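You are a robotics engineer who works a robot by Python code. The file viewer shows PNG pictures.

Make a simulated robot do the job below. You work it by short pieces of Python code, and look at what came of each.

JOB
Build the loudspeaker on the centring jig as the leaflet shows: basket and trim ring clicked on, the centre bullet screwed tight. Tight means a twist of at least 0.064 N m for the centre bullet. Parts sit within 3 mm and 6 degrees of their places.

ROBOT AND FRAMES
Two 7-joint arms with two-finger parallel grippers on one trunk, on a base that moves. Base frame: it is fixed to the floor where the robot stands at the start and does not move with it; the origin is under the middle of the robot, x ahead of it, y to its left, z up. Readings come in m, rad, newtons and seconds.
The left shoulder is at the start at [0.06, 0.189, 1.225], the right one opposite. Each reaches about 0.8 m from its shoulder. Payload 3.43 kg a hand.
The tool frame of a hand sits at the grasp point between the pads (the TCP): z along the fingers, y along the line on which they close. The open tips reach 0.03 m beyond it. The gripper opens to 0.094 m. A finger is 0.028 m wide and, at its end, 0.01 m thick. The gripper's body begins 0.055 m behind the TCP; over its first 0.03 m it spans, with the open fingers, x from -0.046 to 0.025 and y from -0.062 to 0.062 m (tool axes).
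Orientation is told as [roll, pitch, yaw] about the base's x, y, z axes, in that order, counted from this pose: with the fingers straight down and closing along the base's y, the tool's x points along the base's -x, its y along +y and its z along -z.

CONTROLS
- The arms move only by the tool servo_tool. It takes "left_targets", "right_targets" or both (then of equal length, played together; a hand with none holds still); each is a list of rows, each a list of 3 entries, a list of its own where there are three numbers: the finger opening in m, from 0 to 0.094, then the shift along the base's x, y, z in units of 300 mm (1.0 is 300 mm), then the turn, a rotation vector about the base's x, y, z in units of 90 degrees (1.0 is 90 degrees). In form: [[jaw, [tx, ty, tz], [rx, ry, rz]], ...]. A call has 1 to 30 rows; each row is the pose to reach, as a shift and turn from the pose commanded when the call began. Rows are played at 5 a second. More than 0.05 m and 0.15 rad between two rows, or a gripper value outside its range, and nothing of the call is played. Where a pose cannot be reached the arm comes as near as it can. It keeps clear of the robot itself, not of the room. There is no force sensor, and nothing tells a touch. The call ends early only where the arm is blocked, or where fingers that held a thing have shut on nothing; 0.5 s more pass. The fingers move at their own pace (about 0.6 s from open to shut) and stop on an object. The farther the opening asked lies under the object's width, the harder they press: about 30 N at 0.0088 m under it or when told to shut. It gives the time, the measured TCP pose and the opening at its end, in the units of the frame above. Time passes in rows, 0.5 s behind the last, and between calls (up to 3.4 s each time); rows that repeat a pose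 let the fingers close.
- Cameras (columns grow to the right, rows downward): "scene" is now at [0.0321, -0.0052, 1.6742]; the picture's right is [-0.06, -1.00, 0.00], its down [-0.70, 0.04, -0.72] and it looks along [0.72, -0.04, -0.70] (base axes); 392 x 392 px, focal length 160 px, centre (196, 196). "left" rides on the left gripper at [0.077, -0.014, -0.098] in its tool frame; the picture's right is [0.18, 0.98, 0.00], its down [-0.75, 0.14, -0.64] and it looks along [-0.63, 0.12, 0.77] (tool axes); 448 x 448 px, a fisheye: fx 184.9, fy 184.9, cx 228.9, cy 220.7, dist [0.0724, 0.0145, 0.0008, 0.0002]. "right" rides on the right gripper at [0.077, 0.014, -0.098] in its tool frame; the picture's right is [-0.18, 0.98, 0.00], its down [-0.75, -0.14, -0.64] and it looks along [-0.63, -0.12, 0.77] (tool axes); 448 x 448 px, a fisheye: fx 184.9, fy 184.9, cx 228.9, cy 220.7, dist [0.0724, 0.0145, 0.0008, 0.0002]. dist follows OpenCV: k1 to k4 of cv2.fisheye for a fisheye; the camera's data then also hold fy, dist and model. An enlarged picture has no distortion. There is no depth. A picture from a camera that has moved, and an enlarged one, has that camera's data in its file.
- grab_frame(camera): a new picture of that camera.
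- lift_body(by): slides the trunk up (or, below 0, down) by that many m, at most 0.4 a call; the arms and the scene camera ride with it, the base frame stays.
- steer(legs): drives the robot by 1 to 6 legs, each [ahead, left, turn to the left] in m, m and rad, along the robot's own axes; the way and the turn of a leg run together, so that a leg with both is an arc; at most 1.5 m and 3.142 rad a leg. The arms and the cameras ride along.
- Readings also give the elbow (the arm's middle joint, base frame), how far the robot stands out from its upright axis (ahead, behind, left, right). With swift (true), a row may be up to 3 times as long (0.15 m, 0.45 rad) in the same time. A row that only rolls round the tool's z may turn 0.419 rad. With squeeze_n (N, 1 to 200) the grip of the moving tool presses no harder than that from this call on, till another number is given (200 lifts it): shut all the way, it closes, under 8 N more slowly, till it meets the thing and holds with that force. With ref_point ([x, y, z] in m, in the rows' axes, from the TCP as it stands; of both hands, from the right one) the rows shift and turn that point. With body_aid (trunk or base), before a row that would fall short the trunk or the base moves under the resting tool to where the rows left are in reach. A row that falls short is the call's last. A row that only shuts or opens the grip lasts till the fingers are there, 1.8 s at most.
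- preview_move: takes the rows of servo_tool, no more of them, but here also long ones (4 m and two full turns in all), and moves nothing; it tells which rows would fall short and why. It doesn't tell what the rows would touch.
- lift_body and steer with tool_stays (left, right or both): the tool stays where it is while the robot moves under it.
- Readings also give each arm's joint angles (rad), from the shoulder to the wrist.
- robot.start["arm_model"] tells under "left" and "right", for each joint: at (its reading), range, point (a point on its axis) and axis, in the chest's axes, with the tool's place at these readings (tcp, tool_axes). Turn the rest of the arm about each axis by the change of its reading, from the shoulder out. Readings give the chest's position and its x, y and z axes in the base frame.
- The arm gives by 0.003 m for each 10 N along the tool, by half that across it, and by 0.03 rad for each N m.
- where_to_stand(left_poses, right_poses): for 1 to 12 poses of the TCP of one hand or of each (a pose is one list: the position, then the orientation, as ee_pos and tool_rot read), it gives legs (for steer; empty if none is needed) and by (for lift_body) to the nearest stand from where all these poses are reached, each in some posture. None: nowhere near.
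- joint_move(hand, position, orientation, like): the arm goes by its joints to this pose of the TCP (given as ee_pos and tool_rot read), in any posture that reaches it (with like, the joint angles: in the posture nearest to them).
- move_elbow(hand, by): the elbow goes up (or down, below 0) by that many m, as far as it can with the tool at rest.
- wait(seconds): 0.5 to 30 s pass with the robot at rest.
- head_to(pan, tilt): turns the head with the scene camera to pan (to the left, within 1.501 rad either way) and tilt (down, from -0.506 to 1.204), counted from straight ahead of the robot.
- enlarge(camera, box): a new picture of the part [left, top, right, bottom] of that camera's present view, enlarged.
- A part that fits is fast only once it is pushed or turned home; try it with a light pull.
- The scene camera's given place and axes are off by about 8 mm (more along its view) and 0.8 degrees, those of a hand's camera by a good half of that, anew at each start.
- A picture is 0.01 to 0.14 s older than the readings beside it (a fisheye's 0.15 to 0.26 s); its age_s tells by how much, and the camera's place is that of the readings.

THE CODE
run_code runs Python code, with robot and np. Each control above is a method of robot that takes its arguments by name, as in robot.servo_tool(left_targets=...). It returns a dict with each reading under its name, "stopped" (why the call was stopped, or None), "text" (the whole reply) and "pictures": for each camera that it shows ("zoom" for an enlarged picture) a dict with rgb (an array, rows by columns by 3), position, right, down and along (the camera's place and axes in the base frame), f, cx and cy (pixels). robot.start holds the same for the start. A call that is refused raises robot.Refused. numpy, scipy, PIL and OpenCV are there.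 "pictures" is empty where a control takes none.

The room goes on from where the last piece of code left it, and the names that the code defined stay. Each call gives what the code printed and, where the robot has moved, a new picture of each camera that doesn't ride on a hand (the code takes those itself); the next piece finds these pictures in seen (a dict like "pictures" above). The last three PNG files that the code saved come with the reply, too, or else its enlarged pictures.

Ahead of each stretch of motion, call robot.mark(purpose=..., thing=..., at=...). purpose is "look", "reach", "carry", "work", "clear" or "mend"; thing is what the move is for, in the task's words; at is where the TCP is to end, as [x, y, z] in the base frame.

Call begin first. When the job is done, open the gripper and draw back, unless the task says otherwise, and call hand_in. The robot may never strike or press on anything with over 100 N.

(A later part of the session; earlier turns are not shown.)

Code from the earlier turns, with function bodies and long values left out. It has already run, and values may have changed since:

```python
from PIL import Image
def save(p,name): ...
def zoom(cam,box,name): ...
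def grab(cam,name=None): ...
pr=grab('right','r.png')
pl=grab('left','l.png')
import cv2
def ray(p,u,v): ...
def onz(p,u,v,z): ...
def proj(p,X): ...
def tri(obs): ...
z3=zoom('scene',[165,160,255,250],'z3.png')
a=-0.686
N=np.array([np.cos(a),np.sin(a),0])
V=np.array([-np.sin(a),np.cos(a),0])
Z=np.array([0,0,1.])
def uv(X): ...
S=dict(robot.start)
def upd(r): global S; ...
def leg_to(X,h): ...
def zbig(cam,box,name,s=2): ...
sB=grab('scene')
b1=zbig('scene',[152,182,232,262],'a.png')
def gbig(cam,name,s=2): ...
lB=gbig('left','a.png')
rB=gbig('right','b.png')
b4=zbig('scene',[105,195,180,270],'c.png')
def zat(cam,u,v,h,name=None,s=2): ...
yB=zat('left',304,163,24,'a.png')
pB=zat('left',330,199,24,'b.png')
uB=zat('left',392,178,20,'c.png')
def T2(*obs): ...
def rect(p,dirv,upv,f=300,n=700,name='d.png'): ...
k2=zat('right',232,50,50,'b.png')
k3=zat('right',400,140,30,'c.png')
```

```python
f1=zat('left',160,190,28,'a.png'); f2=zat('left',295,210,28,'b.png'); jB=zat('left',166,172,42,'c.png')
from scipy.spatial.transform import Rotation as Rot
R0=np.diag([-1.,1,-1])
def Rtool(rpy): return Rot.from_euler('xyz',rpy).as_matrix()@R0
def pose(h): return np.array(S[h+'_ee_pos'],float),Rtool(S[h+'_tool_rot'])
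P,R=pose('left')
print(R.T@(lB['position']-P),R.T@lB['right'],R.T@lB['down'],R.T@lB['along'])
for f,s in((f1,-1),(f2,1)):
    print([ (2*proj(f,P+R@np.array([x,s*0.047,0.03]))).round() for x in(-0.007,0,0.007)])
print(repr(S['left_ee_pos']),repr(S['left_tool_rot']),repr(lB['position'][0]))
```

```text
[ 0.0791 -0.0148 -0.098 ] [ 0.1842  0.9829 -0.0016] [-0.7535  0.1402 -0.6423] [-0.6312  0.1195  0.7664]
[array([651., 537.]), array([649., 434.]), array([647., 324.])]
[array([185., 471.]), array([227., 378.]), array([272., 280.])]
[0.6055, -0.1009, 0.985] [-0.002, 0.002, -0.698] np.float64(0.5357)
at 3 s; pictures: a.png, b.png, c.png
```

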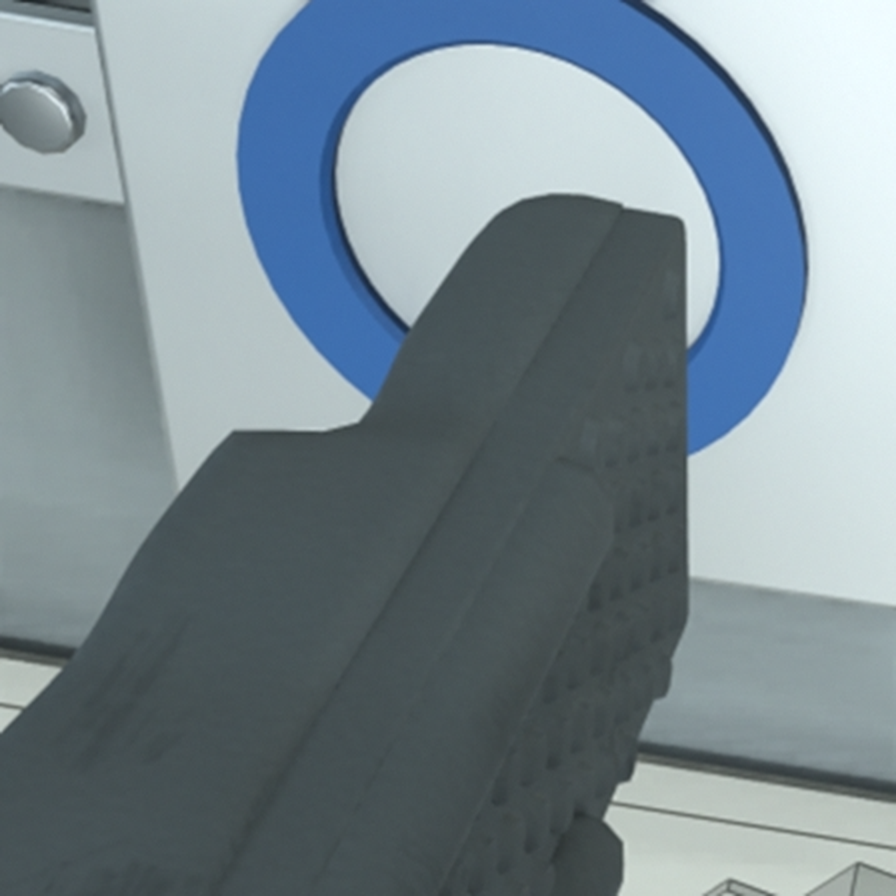

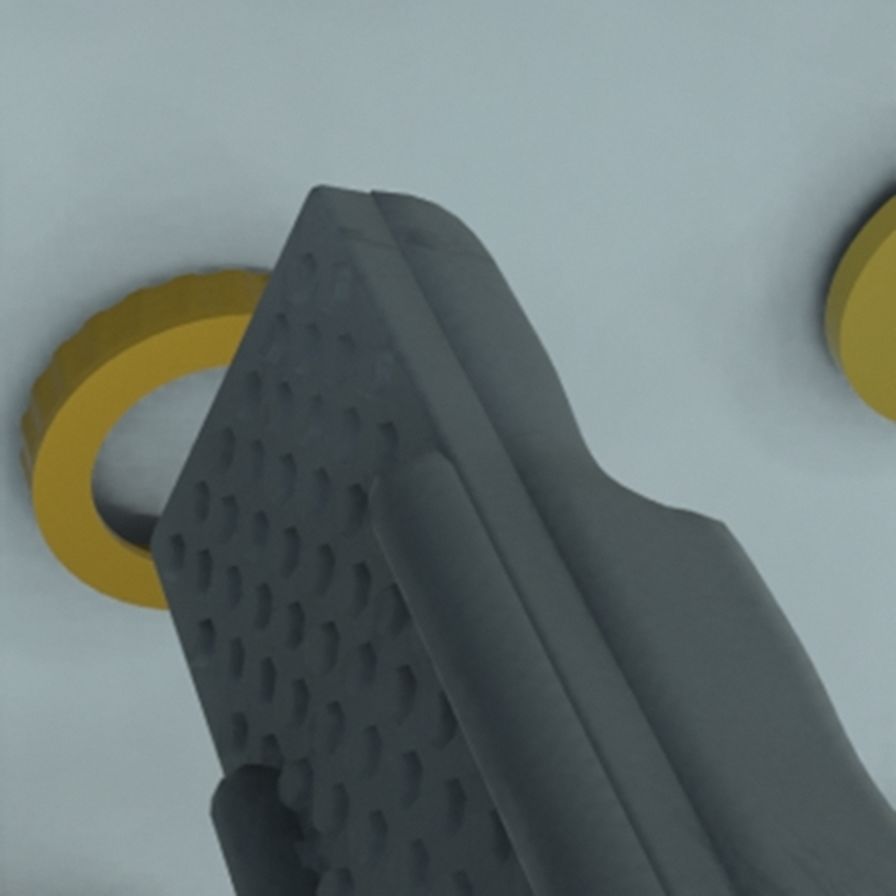

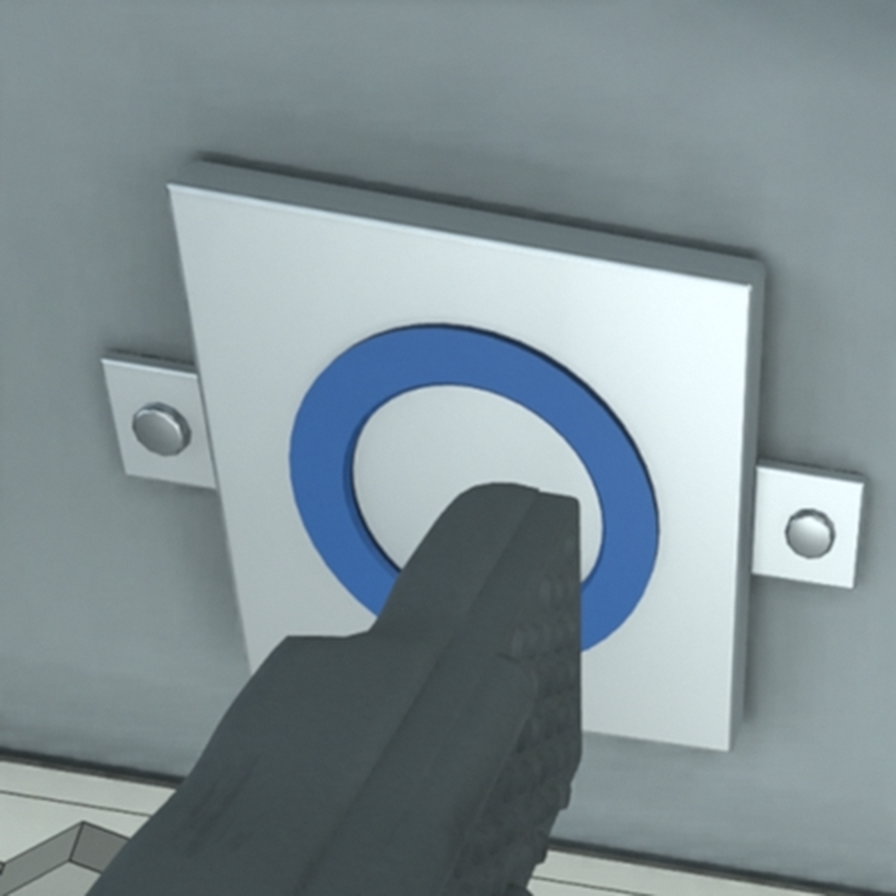

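```python
from scipy.optimize import least_squares
AM=robot.start['arm_model']
def fk(h,q,pts=False):
    m=AM[h]; R=np.eye(3); t=np.zeros(3); P=[]
    for i in range(7):
        p=np.array(m['point'][i]); P.append(R@p+t)
        Ri=Rot.from_rotvec(np.array(m['axis'][i])*(q[i]-m['at'][i])).as_matrix()
        t=R@(p-Ri@p)+t; R=R@Ri
    X=R@np.array(m['tcp'])+t; Rt=R@np.array(m['tool_axes']).T
    return (X,Rt,np.array(P)) if pts else (X,Rt)
B=np.stack([N,V,Z],1)   # bench -> base
def Rz(t): return Rot.from_rotvec([0,0,t]).as_matrix()
def Rb(yaw=0,tilt=0): return Rz(np.radians(yaw))@Rot.from_rotvec([0,-np.radians(tilt),0]).as_matrix()@R0  # in bench frame
def ik(h,X,R,stand,q0=None):
    c=np.array(stand[:3]);Rc=Rz(np.radians(stand[3])); Xc=Rc.T@(np.array(X)-c);Rr=Rc.T@R
    rg=np.array(AM[h]['range']); q0=np.array(AM[h]['at'] if q0 is None else q0)
    def f(q):
        x,r=fk(h,q); return np.r_[(x-Xc)*10,Rot.from_matrix(r@Rr.T).as_rotvec()*2,(q-q0)*0.002]
    s=least_squares(f,np.clip(q0,rg[:,0]+.03,rg[:,1]-.03),bounds=(rg[:,0]+.02,rg[:,1]-.02))
    x,r,P=fk(h,s.x,True)
    return s.x,np.linalg.norm(s.fun[:6])/10,P@Rc.T+c
tg=dict(yoke=[.54,.44,.81],jig=[.6,.2,.83],jighi=[.6,.2,.93],plate=[.6,.53,.805],bullet=[.51,.66,.82],mag=[.935,.635,.805],bask=[.945,.485,.815],coil=[.925,.375,.81],ring=[.99,.31,.805])
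for st in [(0.25,0.3,1.2,0),(0.3,0.3,1.15,0),(0.33,0.33,1.12,0),(0.3,0.36,1.15,-20),(0.3,0.4,1.15,-30),(0.3,0.4,1.1,-40)]:
    print(st,{k:round(ik('left',v,Rb(0),st)[1],3) for k,v in tg.items()},round(ik('right',[.62,.046,.81],Rb(0),st)[1],3))
for k in ('mag','ring'):
    print(robot.where_to_stand(left_poses=[list(B@np.array(tg[k]))+[0,0,a],list(B@np.array(tg['jig']))+[0,0,a]])['text'])
```

```text
(0.25, 0.3, 1.2, 0) {'yoke': np.float64(0.0), 'jig': np.float64(0.0), 'jighi': np.float64(0.0), 'plate': np.float64(0.0), 'bullet': np.float64(0.0), 'mag': np.float64(0.056), 'bask': np.float64(0.049), 'coil': np.float64(0.044), 'ring': np.float64(0.1)} 0.0
(0.3, 0.3, 1.15, 0) {'yoke': np.float64(0.0), 'jig': np.float64(0.0), 'jighi': np.float64(0.0), 'plate': np.float64(0.0), 'bullet': np.float64(0.0), 'mag': np.float64(0.019), 'bask': np.float64(0.014), 'coil': np.float64(0.009), 'ring': np.float64(0.056)} 0.0
(0.33, 0.33, 1.12, 0) {'yoke': np.float64(0.0), 'jig': np.float64(0.0), 'jighi': np.float64(0.0), 'plate': np.float64(0.0), 'bullet': np.float64(0.0), 'mag': np.float64(0.0), 'bask': np.float64(0.0), 'coil': np.float64(0.0), 'ring': np.float64(0.042)} 0.0
(0.3, 0.36, 1.15, -20) {'yoke': np.float64(0.0), 'jig': np.float64(0.0), 'jighi': np.float64(0.0), 'plate': np.float64(0.0), 'bullet': np.float64(0.0), 'mag': np.float64(0.0), 'bask': np.float64(0.0), 'coil': np.float64(0.0), 'ring': np.float64(0.026)} 0.0
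(0.3, 0.4, 1.15, -30) {'yoke': np.float64(0.0), 'jig': np.float64(0.0), 'jighi': np.float64(0.0), 'plate': np.float64(0.0), 'bullet': np.float64(0.0), 'mag': np.float64(0.0), 'bask': np.float64(0.0), 'coil': np.float64(0.0), 'ring': np.float64(0.016)} 0.0
(0.3, 0.4, 1.1, -40) {'yoke': np.float64(0.0), 'jig': np.float64(0.0), 'jighi': np.float64(0.0), 'plate': np.float64(0.0), 'bullet': np.float64(0.0), 'mag': np.float64(0.0), 'bask': np.float64(0.0), 'coil': np.float64(0.0), 'ring': np.float64(0.001)} 0.0
legs: [[0.3, 0.15, 0.0], [0.0, 0.0, -0.262]]
by: -0.2
legs: [[0.3, 0.15, 0.0], [0.0, 0.0, -0.524]]
by: -0.2
at 3 s; pictures: scene
```

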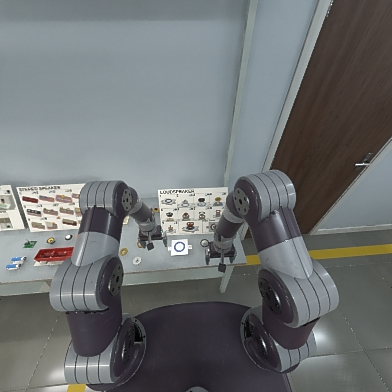

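```python
k4=zat('left',205,45,45,'a.png')
k5=zat('right',205,150,26,'b.png')
k6=zat('scene',150,275,40,'c.png')
```

```text
at 3 s; pictures: a.png, b.png, c.png
```

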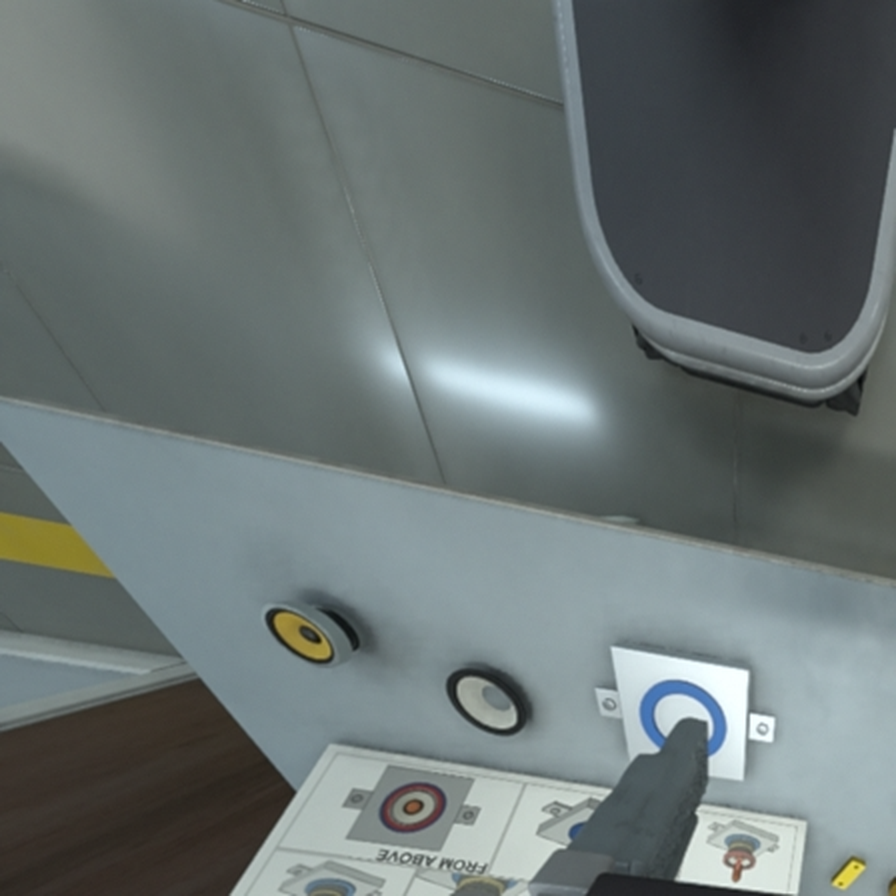

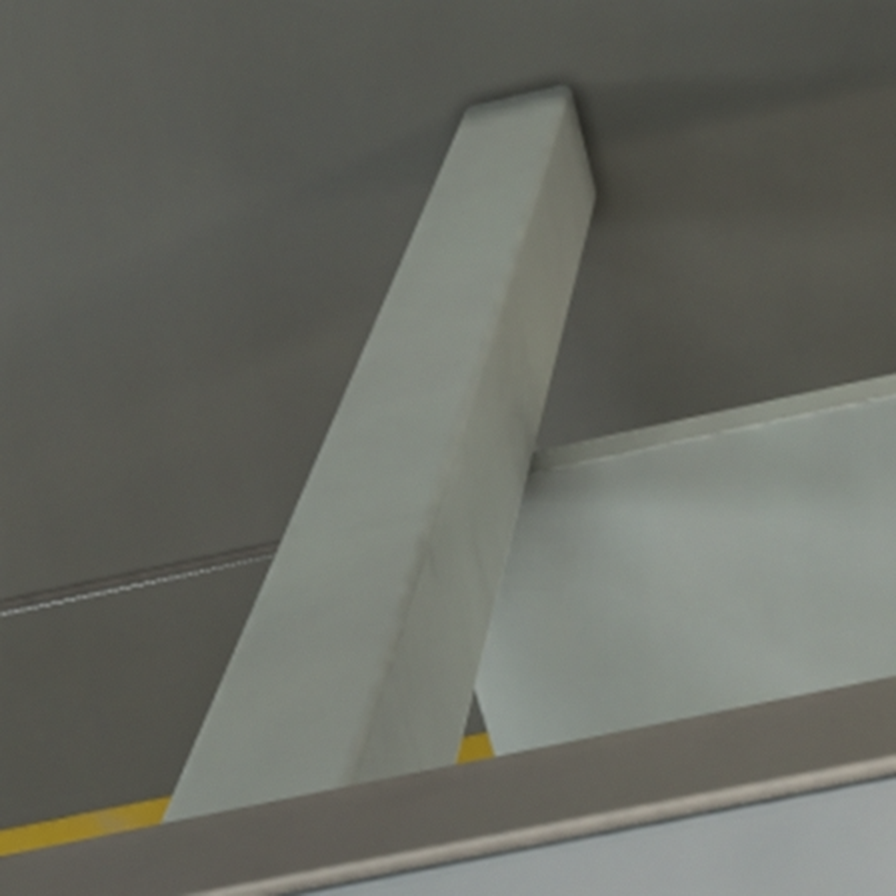

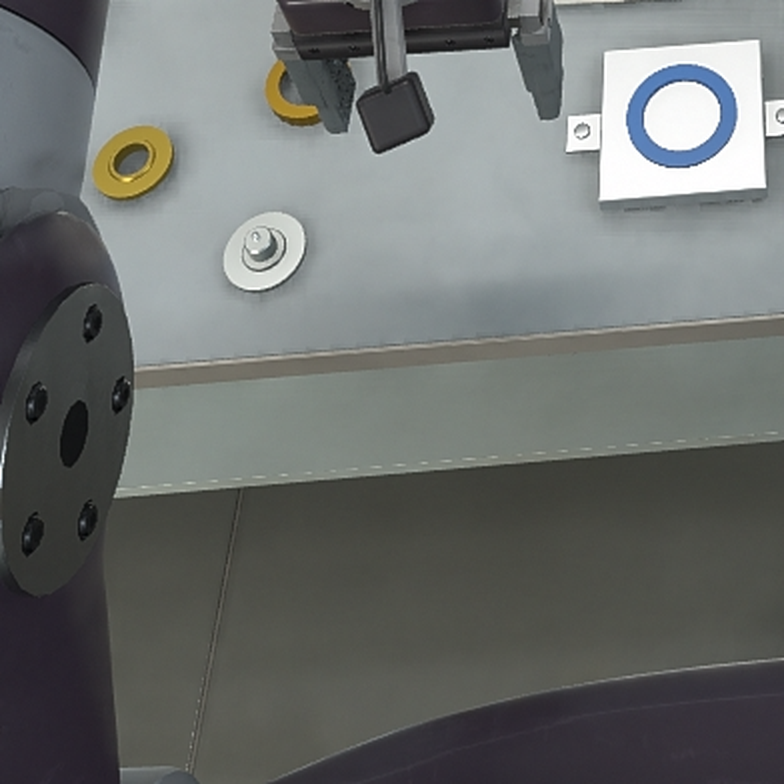

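```python
print(T2((k2,384,703),(k4,639,279)),T2((k2,656,646),(k4,803,339)),T2((k2,701,618),(k4,828,337)))
print('foot',uv(onz(k5,570/2,85/2,0)),uv(onz(k5,597/2,195/2,0)))
for z in (0.2,0.25,0.3,0.35): print(z,uv(onz(k5,530/2,472/2,z)),uv(onz(k6,400/2,468/2,z)))
print('chest front',[uv(onz(k6,780/2,660/2,z))-[.089,.137,0] for z in(1.25,1.3,1.35)])
k3a=k3
print('stud',T2((yB,480,545),(k3,593,757)),T2((yB,480,545),(k6,256,238)))
print('jig c',T2((jB,750,285),(k6,598,201)),T2((jB,168,184),(k6,767,190)))
```

```text
(array([0.2614, 0.002 , 0.2051]), [0.0043, 0.0043]) (array([0.2745, 0.2292, 0.2114]), [0.0053, 0.0053]) (array([0.2663, 0.2644, 0.2128]), [0.0058, 0.0058])
foot [ 0.5388 -0.1145  0.    ] [ 0.5764 -0.1141  0.    ]
0.2 [ 0.6097 -0.1312  0.2   ] [0.6115 0.4787 0.2   ]
0.25 [ 0.5949 -0.1226  0.25  ] [0.5949 0.4669 0.25  ]
0.3 [ 0.5801 -0.114   0.3   ] [0.5784 0.4551 0.3   ]
0.35 [ 0.5652 -0.1053  0.35  ] [0.5618 0.4434 0.35  ]
chest front [array([0.127, 0.002, 1.25 ]), array([0.1161, 0.0011, 1.3   ]), array([0.1051, 0.0002, 1.35  ])]
stud (array([0.5406, 0.4422, 0.8068]), [0.0036, 0.0036]) (array([0.5365, 0.4317, 0.8172]), [0.0048, 0.0048])
jig c (array([0.5666, 0.2468, 0.7611]), [0.0004, 0.0004]) (array([0.5627, 0.1445, 0.7703]), [0.0005, 0.0005])
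at 3 s; pictures: none, as the robot has not moved
```

```python
from scipy import ndimage as ndi
def orth(M):
    U,_,Vt=np.linalg.svd(M); return U@Vt
def camR(p): return orth(np.stack([p['right'],p['down'],p['along']],1))
# nominal mounts
MT={'left':np.array([0.077,-0.014,-0.098]),'right':np.array([0.077,0.014,-0.098])}
print(Rtool(robot.start['left_tool_rot']).T@camR(pl)); print(R.T@camR(lB)); print(Rtool(robot.start['right_tool_rot']).T@camR(pr)); print(pose('right')[1].T@camR(rB))
print(Rtool(robot.start['left_tool_rot']).T@(pl['position']-robot.start['left_ee_pos']),Rtool(robot.start['right_tool_rot']).T@(pr['position']-robot.start['right_ee_pos']),pose('right')[1].T@(rB['position']-pose('right')[0]))
r=robot.grab_frame(camera='left'); print(r['text']); print(r['pictures']['left']['position'])
g1=zat('right',160,210,28,'a.png'); g2=zat('right',298,186,28,'b.png')
```

```text
[[ 0.1844 -0.753  -0.6316]
 [ 0.9828  0.1406  0.1194]
 [-0.0011 -0.6428  0.766 ]]
[[ 0.1842 -0.7535 -0.6311]
 [ 0.9829  0.1402  0.1195]
 [-0.0016 -0.6423  0.7664]]
[[-0.187  -0.7523 -0.6317]
 [ 0.9824 -0.1432 -0.1202]
 [ 0.     -0.643   0.7658]]
[[-0.1851 -0.7515 -0.6333]
 [ 0.9827 -0.1408 -0.1202]
 [ 0.0011 -0.6446  0.7645]]
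[ 0.0788 -0.0151 -0.097 ] [ 0.0776  0.0139 -0.0987] [ 0.0781  0.0131 -0.0988]
taken
[ 0.5357 -0.0614  1.0832]
at 3 s; pictures: a.png, b.png
```

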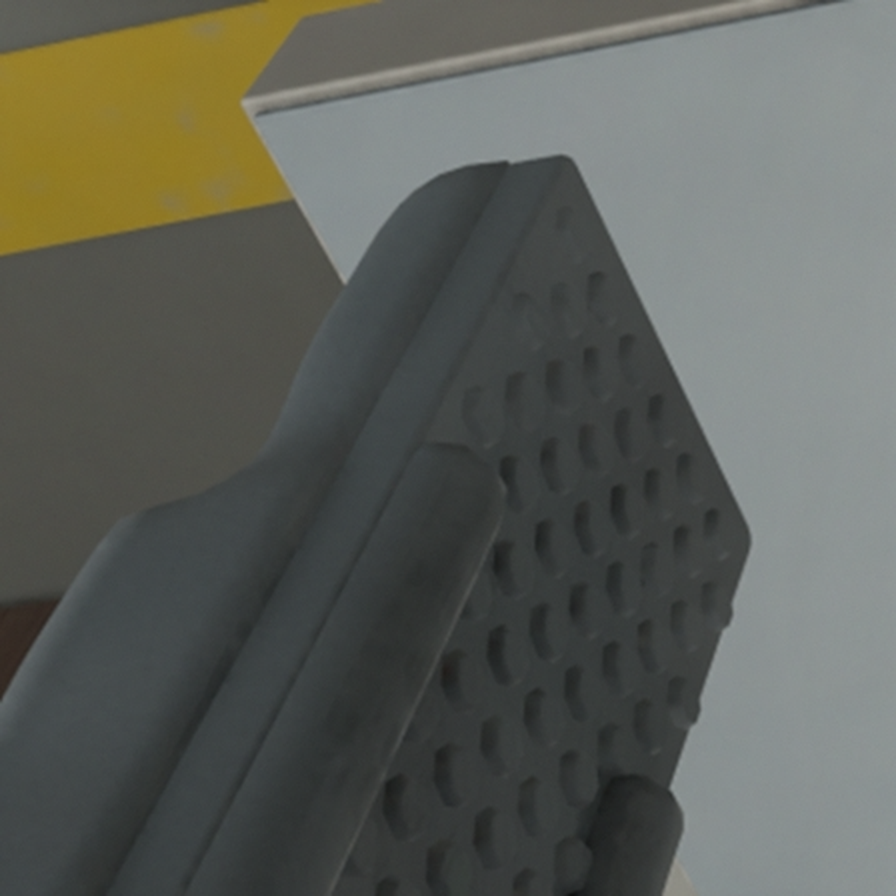

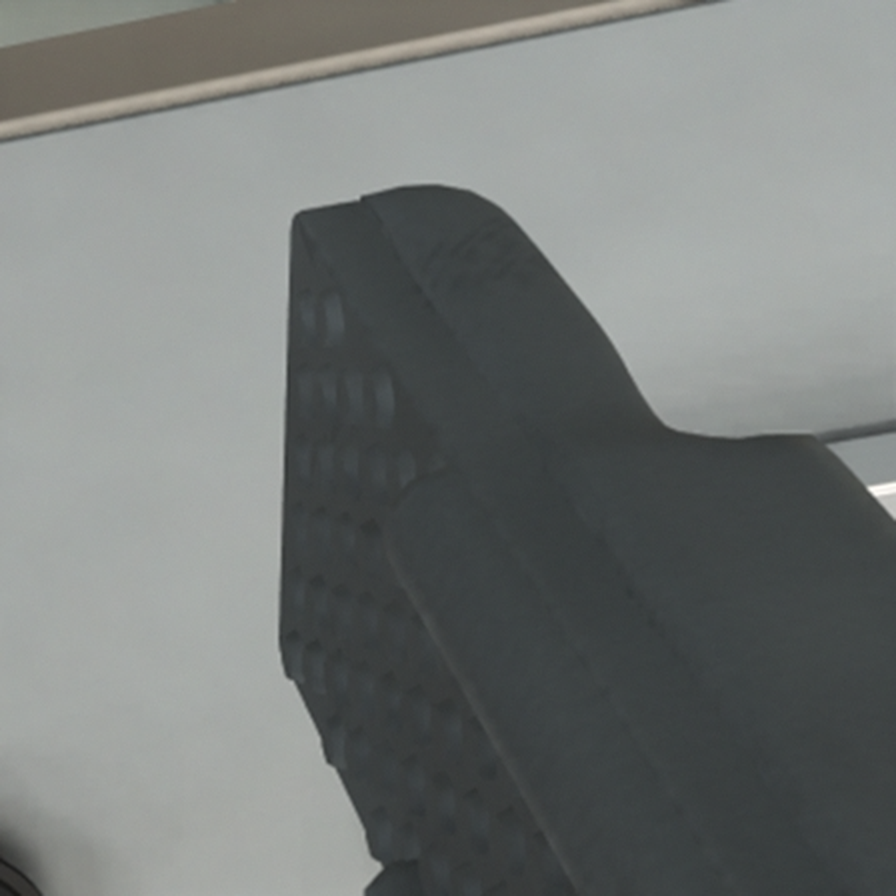

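```python
MR={'left':orth(np.array([[0.1852,-0.7527,-0.6318],[0.9827,0.1418,0.1191],[0,-0.6428,0.766]])),'right':orth(np.array([[-0.1852,-0.7527,-0.6318],[0.9827,-0.1418,-0.1191],[0,-0.6428,0.766]]))}
MT={'left':np.array([0.0774,-0.0142,-0.098]),'right':np.array([0.0774,0.0142,-0.098])}
def cdir(p,u,v):
    o,d=ray(p,u,v); return camR(p).T@d
FO={'left':[(cdir(f1,684/2,216/2),1,-1),(cdir(f1,688/2,620/2),-1,-1),(cdir(f2,315/2,182/2),1,1),(cdir(f2,150/2,545/2),-1,1)],
    'right':[(cdir(g1,572/2,153/2),1,-1),(cdir(g1,753/2,540/2),-1,-1),(cdir(g2,292/2,211/2),1,1),(cdir(g2,279/2,648/2),-1,1)]}
def fres(h,c,w,g=0.047,zt=0.03):
    Rc=Rot.from_rotvec(c[3:]).as_matrix()@MR[h]; t=MT[h]+c[:3]; out=[]
    for d,sx,sy in FO[h]:
        X=np.array([sx*w,sy*g,zt])-t; out+=list(np.cross(X,Rc@d))
    return np.array(out)
CAL={}
for h in FO:
    s=least_squares(lambda x:np.r_[fres(h,x[:6],x[6])/0.0001,x[:3]/0.003,x[3:6]/0.006],np.r_[np.zeros(6),0.013])
    print(h,s.x*1000,s.fun[:12].round(1)); CAL[h]=s.x[:6]
```

```text
left [ 2.903  -1.4946 -3.1971  2.4455  1.9066  0.019  13.5282] [-0.   0.1  0.  -0.1  0.  -0.   0.3 -0.   0.2 -0.3 -0.1 -0.1]
right [-4.1082 -0.9625  5.3223 -5.7833  1.2116  3.3347 13.4611] [-0.4  0.1 -0.1  0.5 -0.4  0.2 -0.1 -0.  -0.1  0.1  0.3 -0. ]
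at 3 s; pictures: none, as the robot has not moved
```

```python
def hpose(p,h):
    Rh=camR(p)@MR[h].T; return B.T@(p['position']-Rh@MT[h]),B.T@Rh
def cor(p,h,c=None):
    q=dict(p)
    if h=='scene':
        Rc=B.T@camR(p); q['position']=B.T@p['position']
    else:
        c=CAL[h] if c is None else c
        P,Rh=hpose(p,h); Rc=Rh@Rot.from_rotvec(c[3:6]).as_matrix()@MR[h]; q['position']=P+Rh@(MT[h]+c[:3])
    q['right'],q['down'],q['along']=Rc.T; return q
def circ(c,r,th,Rm=np.eye(3)): return np.array(c)+r*(np.outer(np.cos(th),Rm[:,0])+np.outer(np.sin(th),Rm[:,1]))
def edges(q,c,r,ang=(0,360),w=4,n=90,Rm=np.eye(3),thr=3,sign=0):
    th=np.radians(np.linspace(ang[0],ang[1],n,endpoint=False)); P=proj(q,circ(c,r,th,Rm)); Tn=proj(q,circ(c,r,th+.01,Rm))-P
    Nn=np.stack([Tn[:,1],-Tn[:,0]],1);Nn/=np.linalg.norm(Nn,axis=1)[:,None]
    if ((P-proj(q,c))*Nn).sum()<0: Nn=-Nn
    im=ndi.gaussian_filter(q['rgb'].astype(float),(0.7,0.7,0)); s=np.arange(-w,w+.01,.25); out=[]
    for p0,nn in zip(P,Nn):
        xy=p0+s[:,None]*nn-.5
        if xy.min()<1 or xy.max()>im.shape[0]-2: continue
        pr_=np.stack([ndi.map_coordinates(im[...,k],[xy[:,1],xy[:,0]],order=1) for k in range(3)],1)
        gg=ndi.gaussian_filter1d(pr_,2,axis=0,order=1,mode='nearest')*4
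        g=np.linalg.norm(gg,axis=1) if sign==0 else sign*gg.sum(1)/1.73
        i=g.argmax()
        if 0<i<len(s)-1 and g[i]>thr:
            d=0.5*(g[i-1]-g[i+1])/(g[i-1]-2*g[i]+g[i+1]); out.append(p0+(s[i]+d*.25)*nn)
    return np.array(out)
def cfit(q,pts,z,r=None):
    X=np.array([onz(q,u,v,z)[:2] for u,v in pts]); c0=X.mean(0); 
    A=np.c_[2*(X-c0),np.ones(len(X))]; k=np.linalg.lstsq(A,((X-c0)**2).sum(1),rcond=None)[0]; x0=np.r_[c0+k[:2],np.sqrt(k[2]+k[:2]@k[:2])]
    s=least_squares(lambda x:(np.linalg.norm(X-x[:2],axis=1)-(x[2] if r is None else r))*1000,x0,loss='cauchy',f_scale=0.15)
    return np.r_[s.x[:2],z],(s.x[2] if r is None else r),float(np.median(np.abs(s.fun)))
def fitc(q,big,z,ang=(0,360),w=3,r=None,sign=0):
    c,rr,e=cfit(q,np.array(big)/2,z,r)
    for ww in (w,2):
        E=np.vstack([edges(q,c,rr,a_,ww,sign=sign).reshape(-1,2) for a_ in (ang if isinstance(ang,list) else [ang])]); c,rr,e=cfit(q,E,z,r)
    return c,rr,e,E
def draw(q,cs,name,pts=None,s=2):
    im=np.array(Image.fromarray(q['rgb'].astype(np.uint8)).resize((q['rgb'].shape[1]*s,q['rgb'].shape[0]*s),Image.LANCZOS))
    for k,cc in enumerate(cs):
        P=proj(q,circ(cc[0],cc[1],np.linspace(0,2*np.pi,72,endpoint=False),*cc[2:]))*s-.5
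        for x,y in P: cv2.circle(im,(int(round(x)),int(round(y))),1,[(255,0,0),(0,255,0),(255,0,255),(0,255,255),(255,255,0)][k%5],-1)
    if pts is not None:
        for x,y in np.array(pts)*s-.5: cv2.circle(im,(int(round(x)),int(round(y))),1,(255,128,0),-1)
    Image.fromarray(im).save(name)
q=cor(yB,'left'); c,r_,e,EyB=fitc(q,[(480,267),(632,420),(360,669),(208,525),(290,345),(540,590)],0.783,ang=(-30,190));print(c,r_,e)
q2=cor(k3,'right'); c2,r2,e2,Ek3=fitc(q2,[(575,655),(621,685),(590,740),(450,807),(417,775),(490,692)],0.783,ang=(-40,40));print(c2,r2,e2)
print(tri([(q,240,272.5),(q2,296.5,378.5)]))
q3=cor(jB,'left'); c3,r3,e3,EjB=fitc(q3,[(440,327),(290,460),(658,525),(620,630),(340,575),(590,390)],0.793);print(c3,r3,e3)
print(fitc(q3,[(445,384),(343,465),(603,520),(590,580),(375,560),(540,415)],0.793)[:3])
draw(q,[(c,r_)],'a.png');draw(q3,[(c3,r3)],'b.png')
print(hpose(lB,'left'),uv(np.array(S['left_ee_pos'])))
```

```text
[0.5431 0.4427 0.783 ] 0.022997889438480516 0.018751171671327338
[0.544  0.4441 0.783 ] 0.022454850016524985 0.05366112815051796
(array([0.5419, 0.4419, 0.8044]), [0.0003, 0.0003])
[0.603  0.1993 0.793 ] 0.03445624976914769 0.16816594409447064
(array([0.6039, 0.1986, 0.793 ]), np.float64(0.024183192992222557), 0.10955486256527397)
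(array([0.5307, 0.305 , 0.985 ]), array([[-0.9999,  0.013 , -0.003 ],
       [ 0.013 ,  0.9999, -0.0006],
       [ 0.003 , -0.0006, -1.    ]])) [0.5324 0.3055 0.985 ]
at 3 s; pictures: a.png, b.png
```

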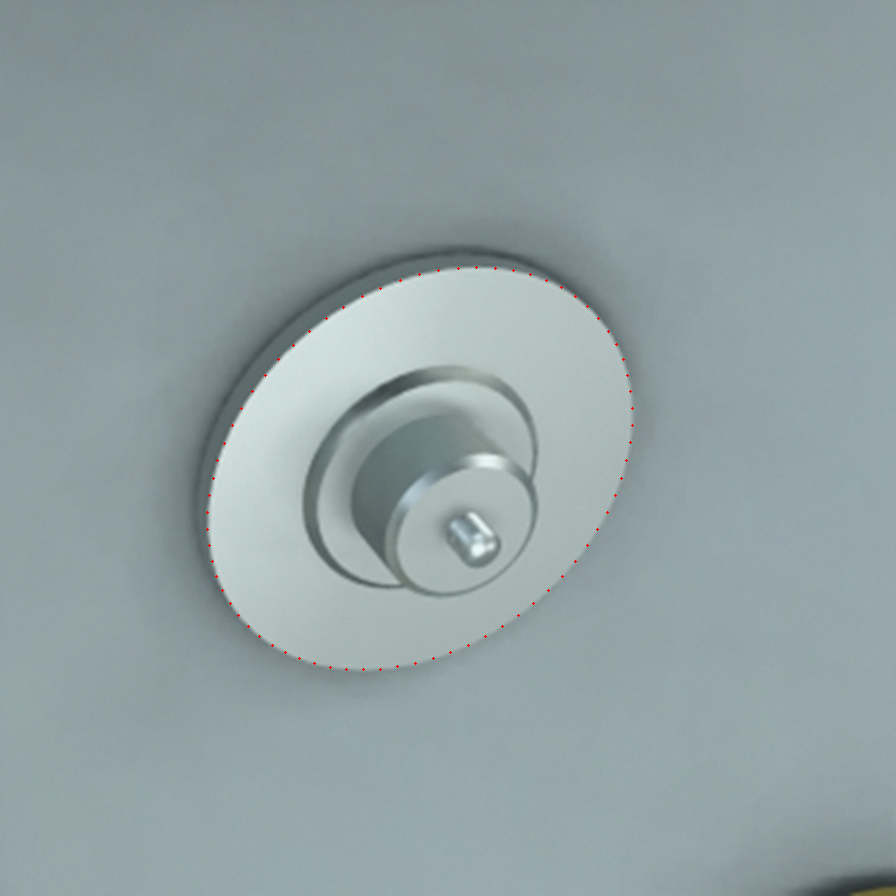

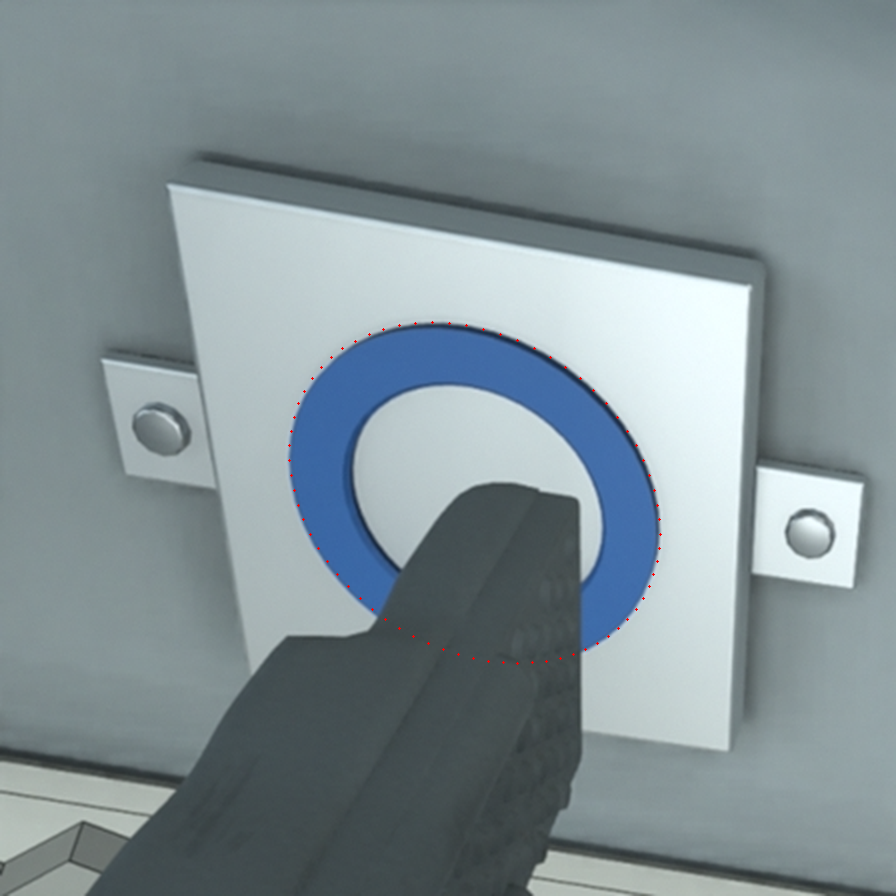

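```python
from scipy.spatial.transform import Slerp
LOG=[]
def rd(h): 
    P,R=pose(h); return B.T@P,B.T@R
CMD={}; JAW={'left':0.094,'right':0.094}
def resync():
    for h in('left','right'):
        CMD[h]=hpose(grab(h),h)
resync()
def plan(h,wps,R=None,jaw=None,speed=0.16,blend=0.04,n=None,rotspan=(0,1),jawspan=(0,1)):
    P0,R0_=CMD[h]; R=R0_ if R is None else R; j0=JAW[h]; j1=j0 if jaw is None else jaw
    W=[P0]+[np.array(w,float) for w in wps]; pts=[W[0]]
    for i in range(1,len(W)-1):
        d0=W[i-1]-W[i]; d1=W[i+1]-W[i]; l0=np.linalg.norm(d0); l1=np.linalg.norm(d1)
        A=W[i]+d0/l0*min(blend,l0*.5); C=W[i]+d1/l1*min(blend,l1*.5)
        pts+=[(1-t)**2*A+2*t*(1-t)*W[i]+t*t*C for t in np.linspace(0,1,12)]
    pts=np.array(pts+[W[-1]]); s=np.r_[0,np.cumsum(np.linalg.norm(np.diff(pts,axis=0),axis=1)+1e-9)]
    rv=Rot.from_matrix(R@R0_.T).as_rotvec()
    if n is None: n=int(np.ceil(max(2,s[-1]/speed*5,s[-1]*1.45/0.048,np.linalg.norm(rv)*1.45/0.14/(rotspan[1]-rotspan[0]))))
    tt=np.linspace(0,1,401); vel=np.minimum(1,np.minimum(tt,1-tt)/0.28); ss=np.cumsum(vel); ss/=ss[-1]
    rows=[]
    for k in range(1,n+1):
        f=np.interp(k/n,tt,ss); X=np.array([np.interp(f*s[-1],s,pts[:,i]) for i in range(3)])
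        fr=np.clip((f-rotspan[0])/(rotspan[1]-rotspan[0]),0,1); fj=np.clip((f-jawspan[0])/(jawspan[1]-jawspan[0]),0,1)
        rows.append([float(j0+(j1-j0)*fj),[float(x) for x in B@(X-P0)/0.3],[float(x) for x in B@rv*fr/(np.pi/2)]])
    return rows,(W[-1],R),j1
def status(h):
    p=grab(h); P,R=hpose(p,h); Pr,Rr=rd(h); LOG.append((h,P,R,Pr,Rr,CMD[h]))
    print(h,'t',S['time'],'cmd',CMD[h][0],'cam-cmd mm',((P-CMD[h][0])*1000).round(1),'rd-cmd',((Pr-CMD[h][0])*1000).round(1),'rot mrad',(Rot.from_matrix(R@CMD[h][1].T).as_rotvec()*1000).round(0),'gap',S[h+'_finger_gap'])
    return P,R
def go(h,wps,R=None,jaw=None,sq=None,pre=False,**kw):
    rows,end,j1=plan(h,wps,R,jaw,**kw); args={h+'_targets':rows}
    if pre: print(robot.preview_move(**args)['text']); return
    if sq: args['squeeze_n']=sq
    r=upd(robot.servo_tool(**args)); CMD[h]=end; JAW[h]=j1
    if r.get('stopped'): print(r['text'])
    return status(h)
def grip(h,j,sq=None,n=1):
    args={h+'_targets':[[j,[0,0,0],[0,0,0]]]*n}
    if sq: args['squeeze_n']=sq
    r=upd(robot.servo_tool(**args)); JAW[h]=j; return status(h)
def mark(p,t,X): robot.mark(purpose=p,thing=t,at=[float(x) for x in B@np.array(X)])
mark('reach','yoke (back plate with pole)',[0.542,0.442,0.818])
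go('left',[[0.542,0.442,0.90],[0.542,0.442,0.858]],Rb(0),jaw=0.045,blend=0.08)
lC=gbig('left','a.png')
def zX(h,X,half,name=None):
    p=grab(h); u,v=proj(cor(p,h),np.array(X,float)); return zat(h,u,v,half,name)
yC=zX('left',[0.543,0.4425,0.79],36,'b.png'); jC=zX('left',[0.603,0.2,0.79],30,'c.png')
```

```text
left t 5.4 cmd [0.542 0.442 0.858] cam-cmd mm [ 0.8 -2.1  1.8] rd-cmd [ 0.7 -1.7  0.5] rot mrad [3. 2. 3.] gap 0.0446
at 5 s; pictures: scene, a.png, b.png, c.png
```

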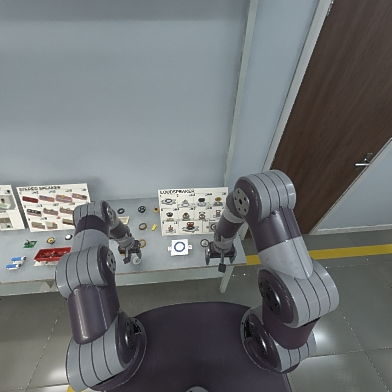

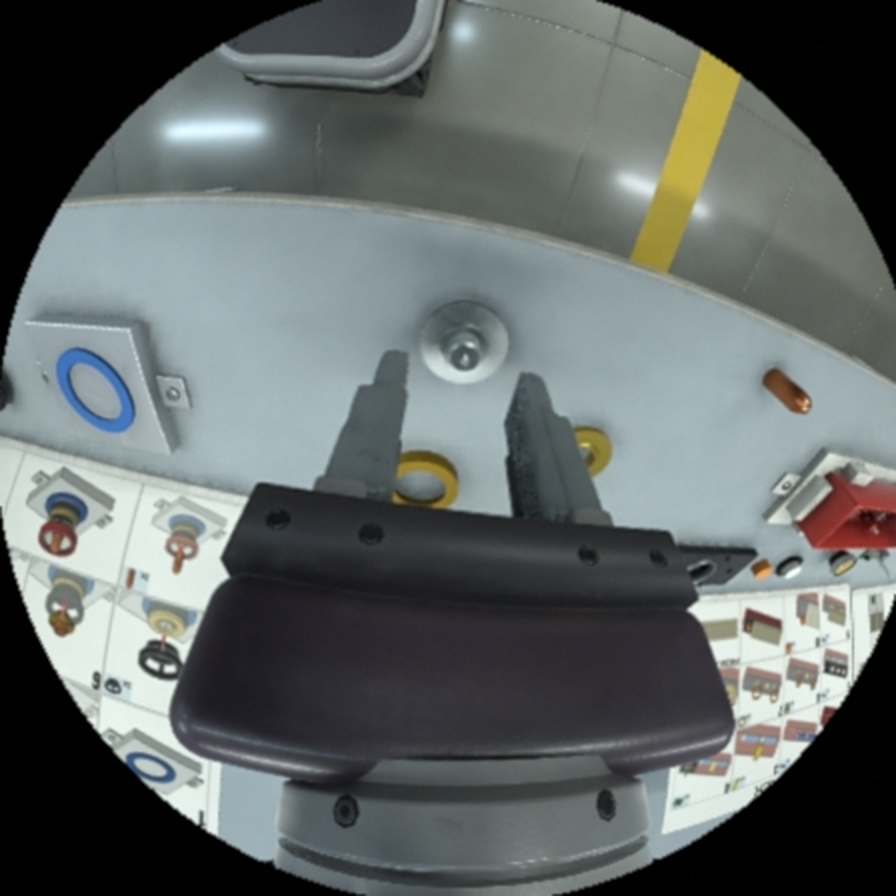

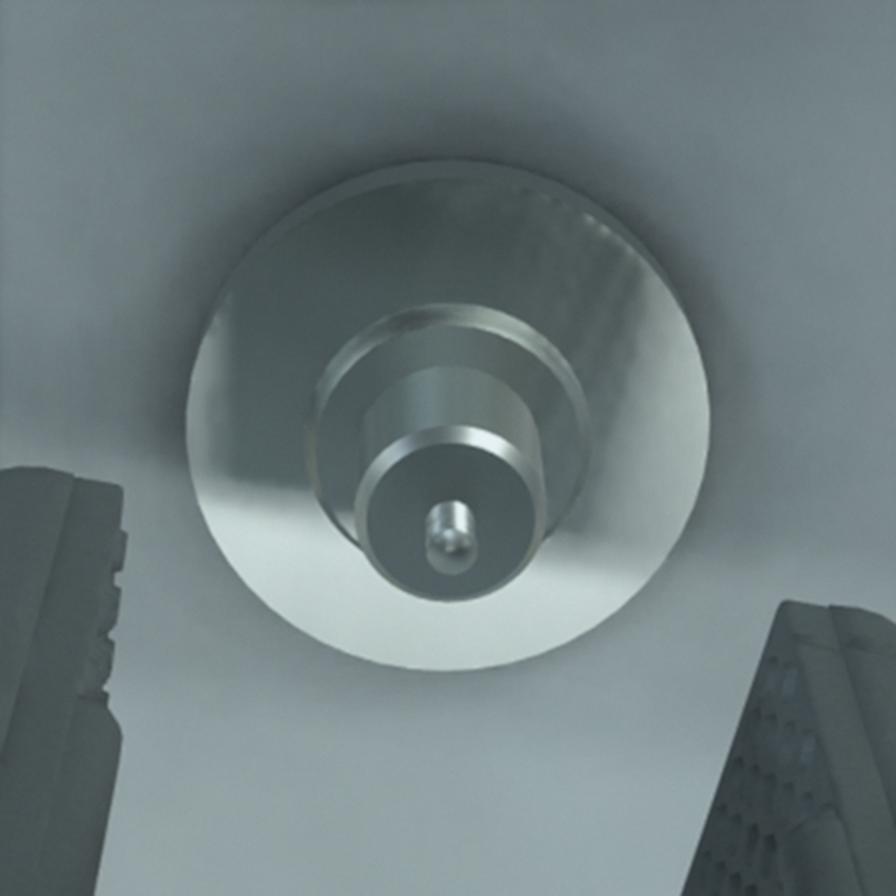

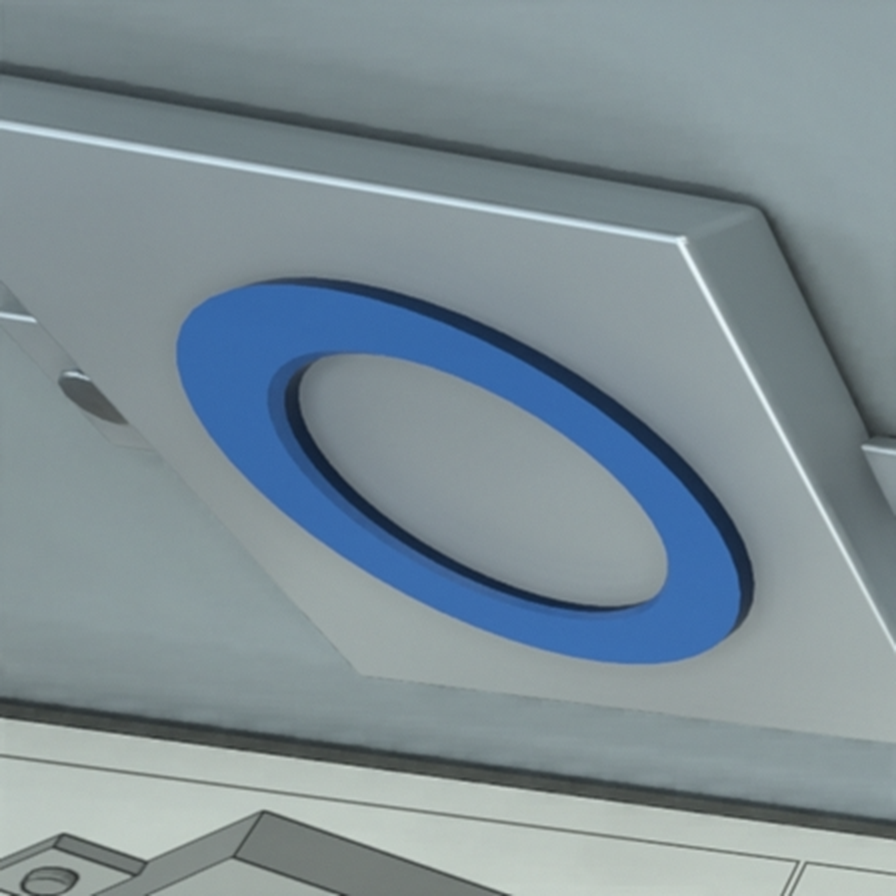

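```python
qC=cor(yC,'left'); c,r_,e,EyC=fitc(qC,[(187,420),(710,420),(445,670),(260,595),(640,590)],0.783,ang=(-100,100));print(c,r_,e)
def mfit(views,x0):
    def f(x): return np.concatenate([np.linalg.norm(np.array([onz(q,u,v,x[2])[:2] for u,v in E])-x[:2],axis=1)-x[3] for q,E in views])*1000
    s=least_squares(f,x0,loss='soft_l1',f_scale=0.3); return s.x,float(np.median(np.abs(s.fun)))
print('yoke top',mfit([(qC,EyC),(cor(yB,'left'),EyB)],[.543,.442,.783,.023]))
print('stud',tri([(qC,451/2,549/2),(cor(yB,'left'),481/2,547/2)]))
qj=cor(jC,'left'); c3,r3,e3,EjC=fitc(qj,[(178,350),(280,500),(450,612),(640,663),(735,605),(300,285)],0.793,ang=(-140,10));print(c3,r3,e3)
q3=cor(jB,'left'); c3,r3,e3,EjB=fitc(q3,[(440,327),(290,460),(658,525),(620,630),(340,575),(590,390)],0.793,ang=[(-125,-45),(20,50)]);print(c3,r3,e3)
print('jig',mfit([(qj,EjC),(q3,EjB)],[.603,.2,.793,.034]))
print('corner',tri([(qj,683/2,241/2),(q3,750/2,285/2)]))
def zalong(q,u,v,xy):
    o,d=ray(q,u/2,v/2); t=((np.array(xy[:2])-o[:2])@d[:2])/(d[:2]@d[:2]); return o+t*d
sC=grab('scene'); s1=zbig('scene',[112,196,164,248],'a.png')
uC=zX('left',[0.51,0.66,0.8],20,'b.png')
```

```text
[0.5438 0.4429 0.783 ] 0.023171591311974323 0.012289293023300465
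yoke top (array([0.5434, 0.4427, 0.783 , 0.0232]), 0.2422204744422264)
stud (array([0.543 , 0.4426, 0.8036]), [0.0003, 0.0003])
[0.6058 0.1939 0.793 ] 0.0346563111241192 0.025173542081834144
[0.6039 0.1988 0.793 ] 0.034138574366295096 0.024822812504543545
jig (array([0.6017, 0.2003, 0.7978, 0.0335]), 0.08125661103513399)
corner (array([0.5529, 0.2489, 0.7934]), [0.0004, 0.0004])
at 5 s; pictures: a.png, b.png
```

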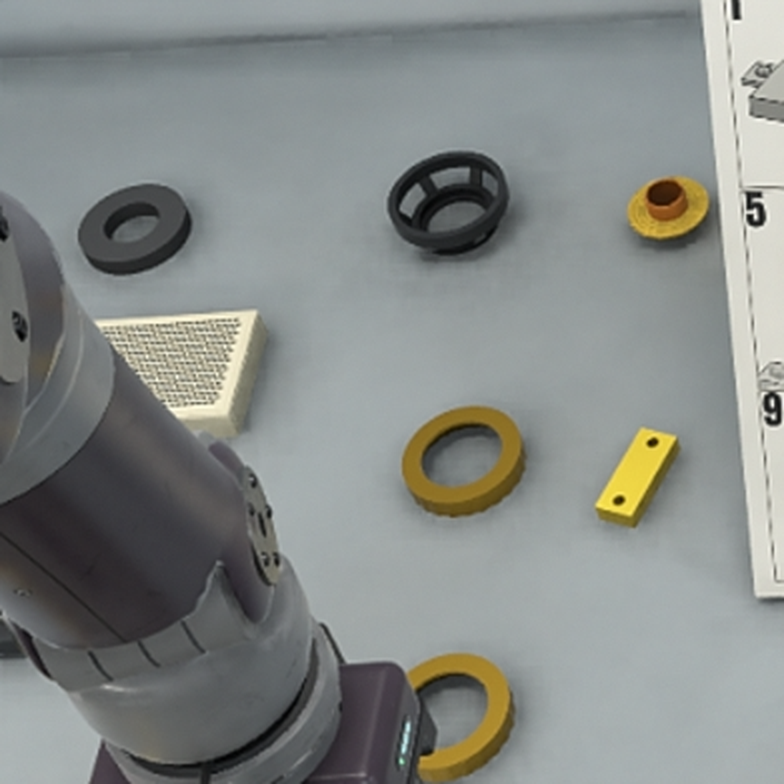

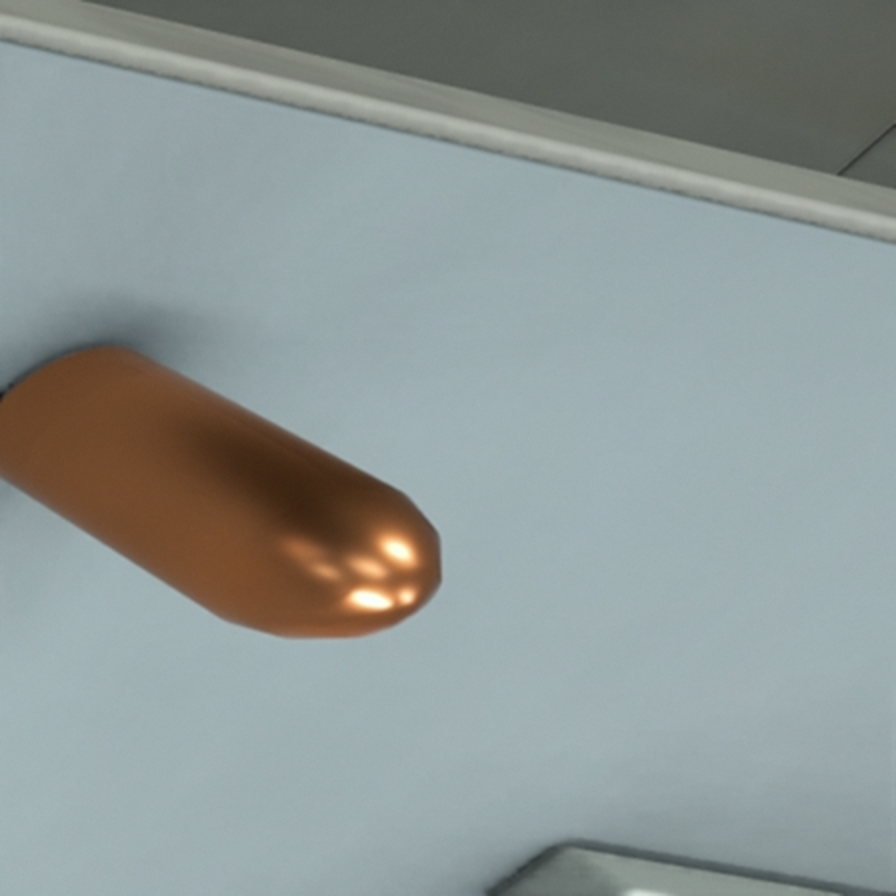

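```python
def level(q,big,xy):
    # circle coaxial with xy through the given picture points: z and radius
    s=least_squares(lambda x:[(np.linalg.norm(onz(q,u/2,v/2,x[0])[:2]-np.array(xy[:2]))-x[1])*1000 for u,v in big],[zalong(q,*np.mean(big,0),xy)[2],0.01]); return s.x,s.fun.round(2)
def zrad(q,u,v,xy,r,near=True):
    o,d=ray(q,u/2,v/2); w=o[:2]-np.array(xy[:2]); A=d[:2]@d[:2]; b=w@d[:2]; c=w@w-r*r
    t=(-b+(-1 if near else 1)*np.sqrt(b*b-A*c))/A; return (o+t*d)[2]
qb=cor(yB,'left'); xy=[.5431,.4427]
print('pole top',level(qb,[(490,467),(398,545),(440,594),(533,510)],xy))
print('step top',level(qb,[(455,379),(317,505),(533,450)],xy))
print('pole foot',zrad(qb,390,432,xy,0.008),'bottom',zrad(qb,305,313,xy,0.023))
q2=cor(k3,'right');print('R thickness',zrad(q2,405,775,[.544,.4441],.0228),zrad(q2,417,778,[.544,.4441],.0228))
print('jig base',zalong(qj,757,207,[.5529,.2489]))
print(level(qC,[(450,444),(366,520),(537,520),(450,600)],[.5438,.4429]))
```

```text
pole top (array([0.7984, 0.0071]), array([ 0.1 , -0.1 , -0.01,  0.01]))
step top (array([0.7852, 0.0117]), array([ 0.12, -0.12,  0.  ]))
pole foot 0.7850407406844766 bottom 0.7789674028798225
R thickness 0.7787681846796535 0.7824391439916569
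jig base [0.5528 0.2488 0.7805]
(array([0.7983, 0.0071]), array([-0.  , -0.07,  0.08, -0.01]))
at 5 s; pictures: none, as the robot has not moved
```

```python
def sync(h): CMD[h]=hpose(grab(h),h)
sync('left')
go('left',[[0.5435,0.4428,0.8178]],Rb(0),jaw=0.03,speed=0.05)
grip('left',0.0,sq=20)
yD=zX('left',[0.543,0.4425,0.79],40,'b.png')
yDr=zX('right',[0.543,0.4425,0.79],14,'c.png')
```

```text
left t 6.8 cmd [0.5435 0.4428 0.8178] cam-cmd mm [-1.7  2.  -0.9] rd-cmd [-1.9  4.  -1.6] rot mrad [-1.  1.  1.] gap 0.0315
left t 7.9 cmd [0.5435 0.4428 0.8178] cam-cmd mm [-1.6  2.5  0.1] rd-cmd [-0.3  2.2 -1.4] rot mrad [-5. -3. -5.] gap 0.0151
at 8 s; pictures: scene, b.png, c.png
```

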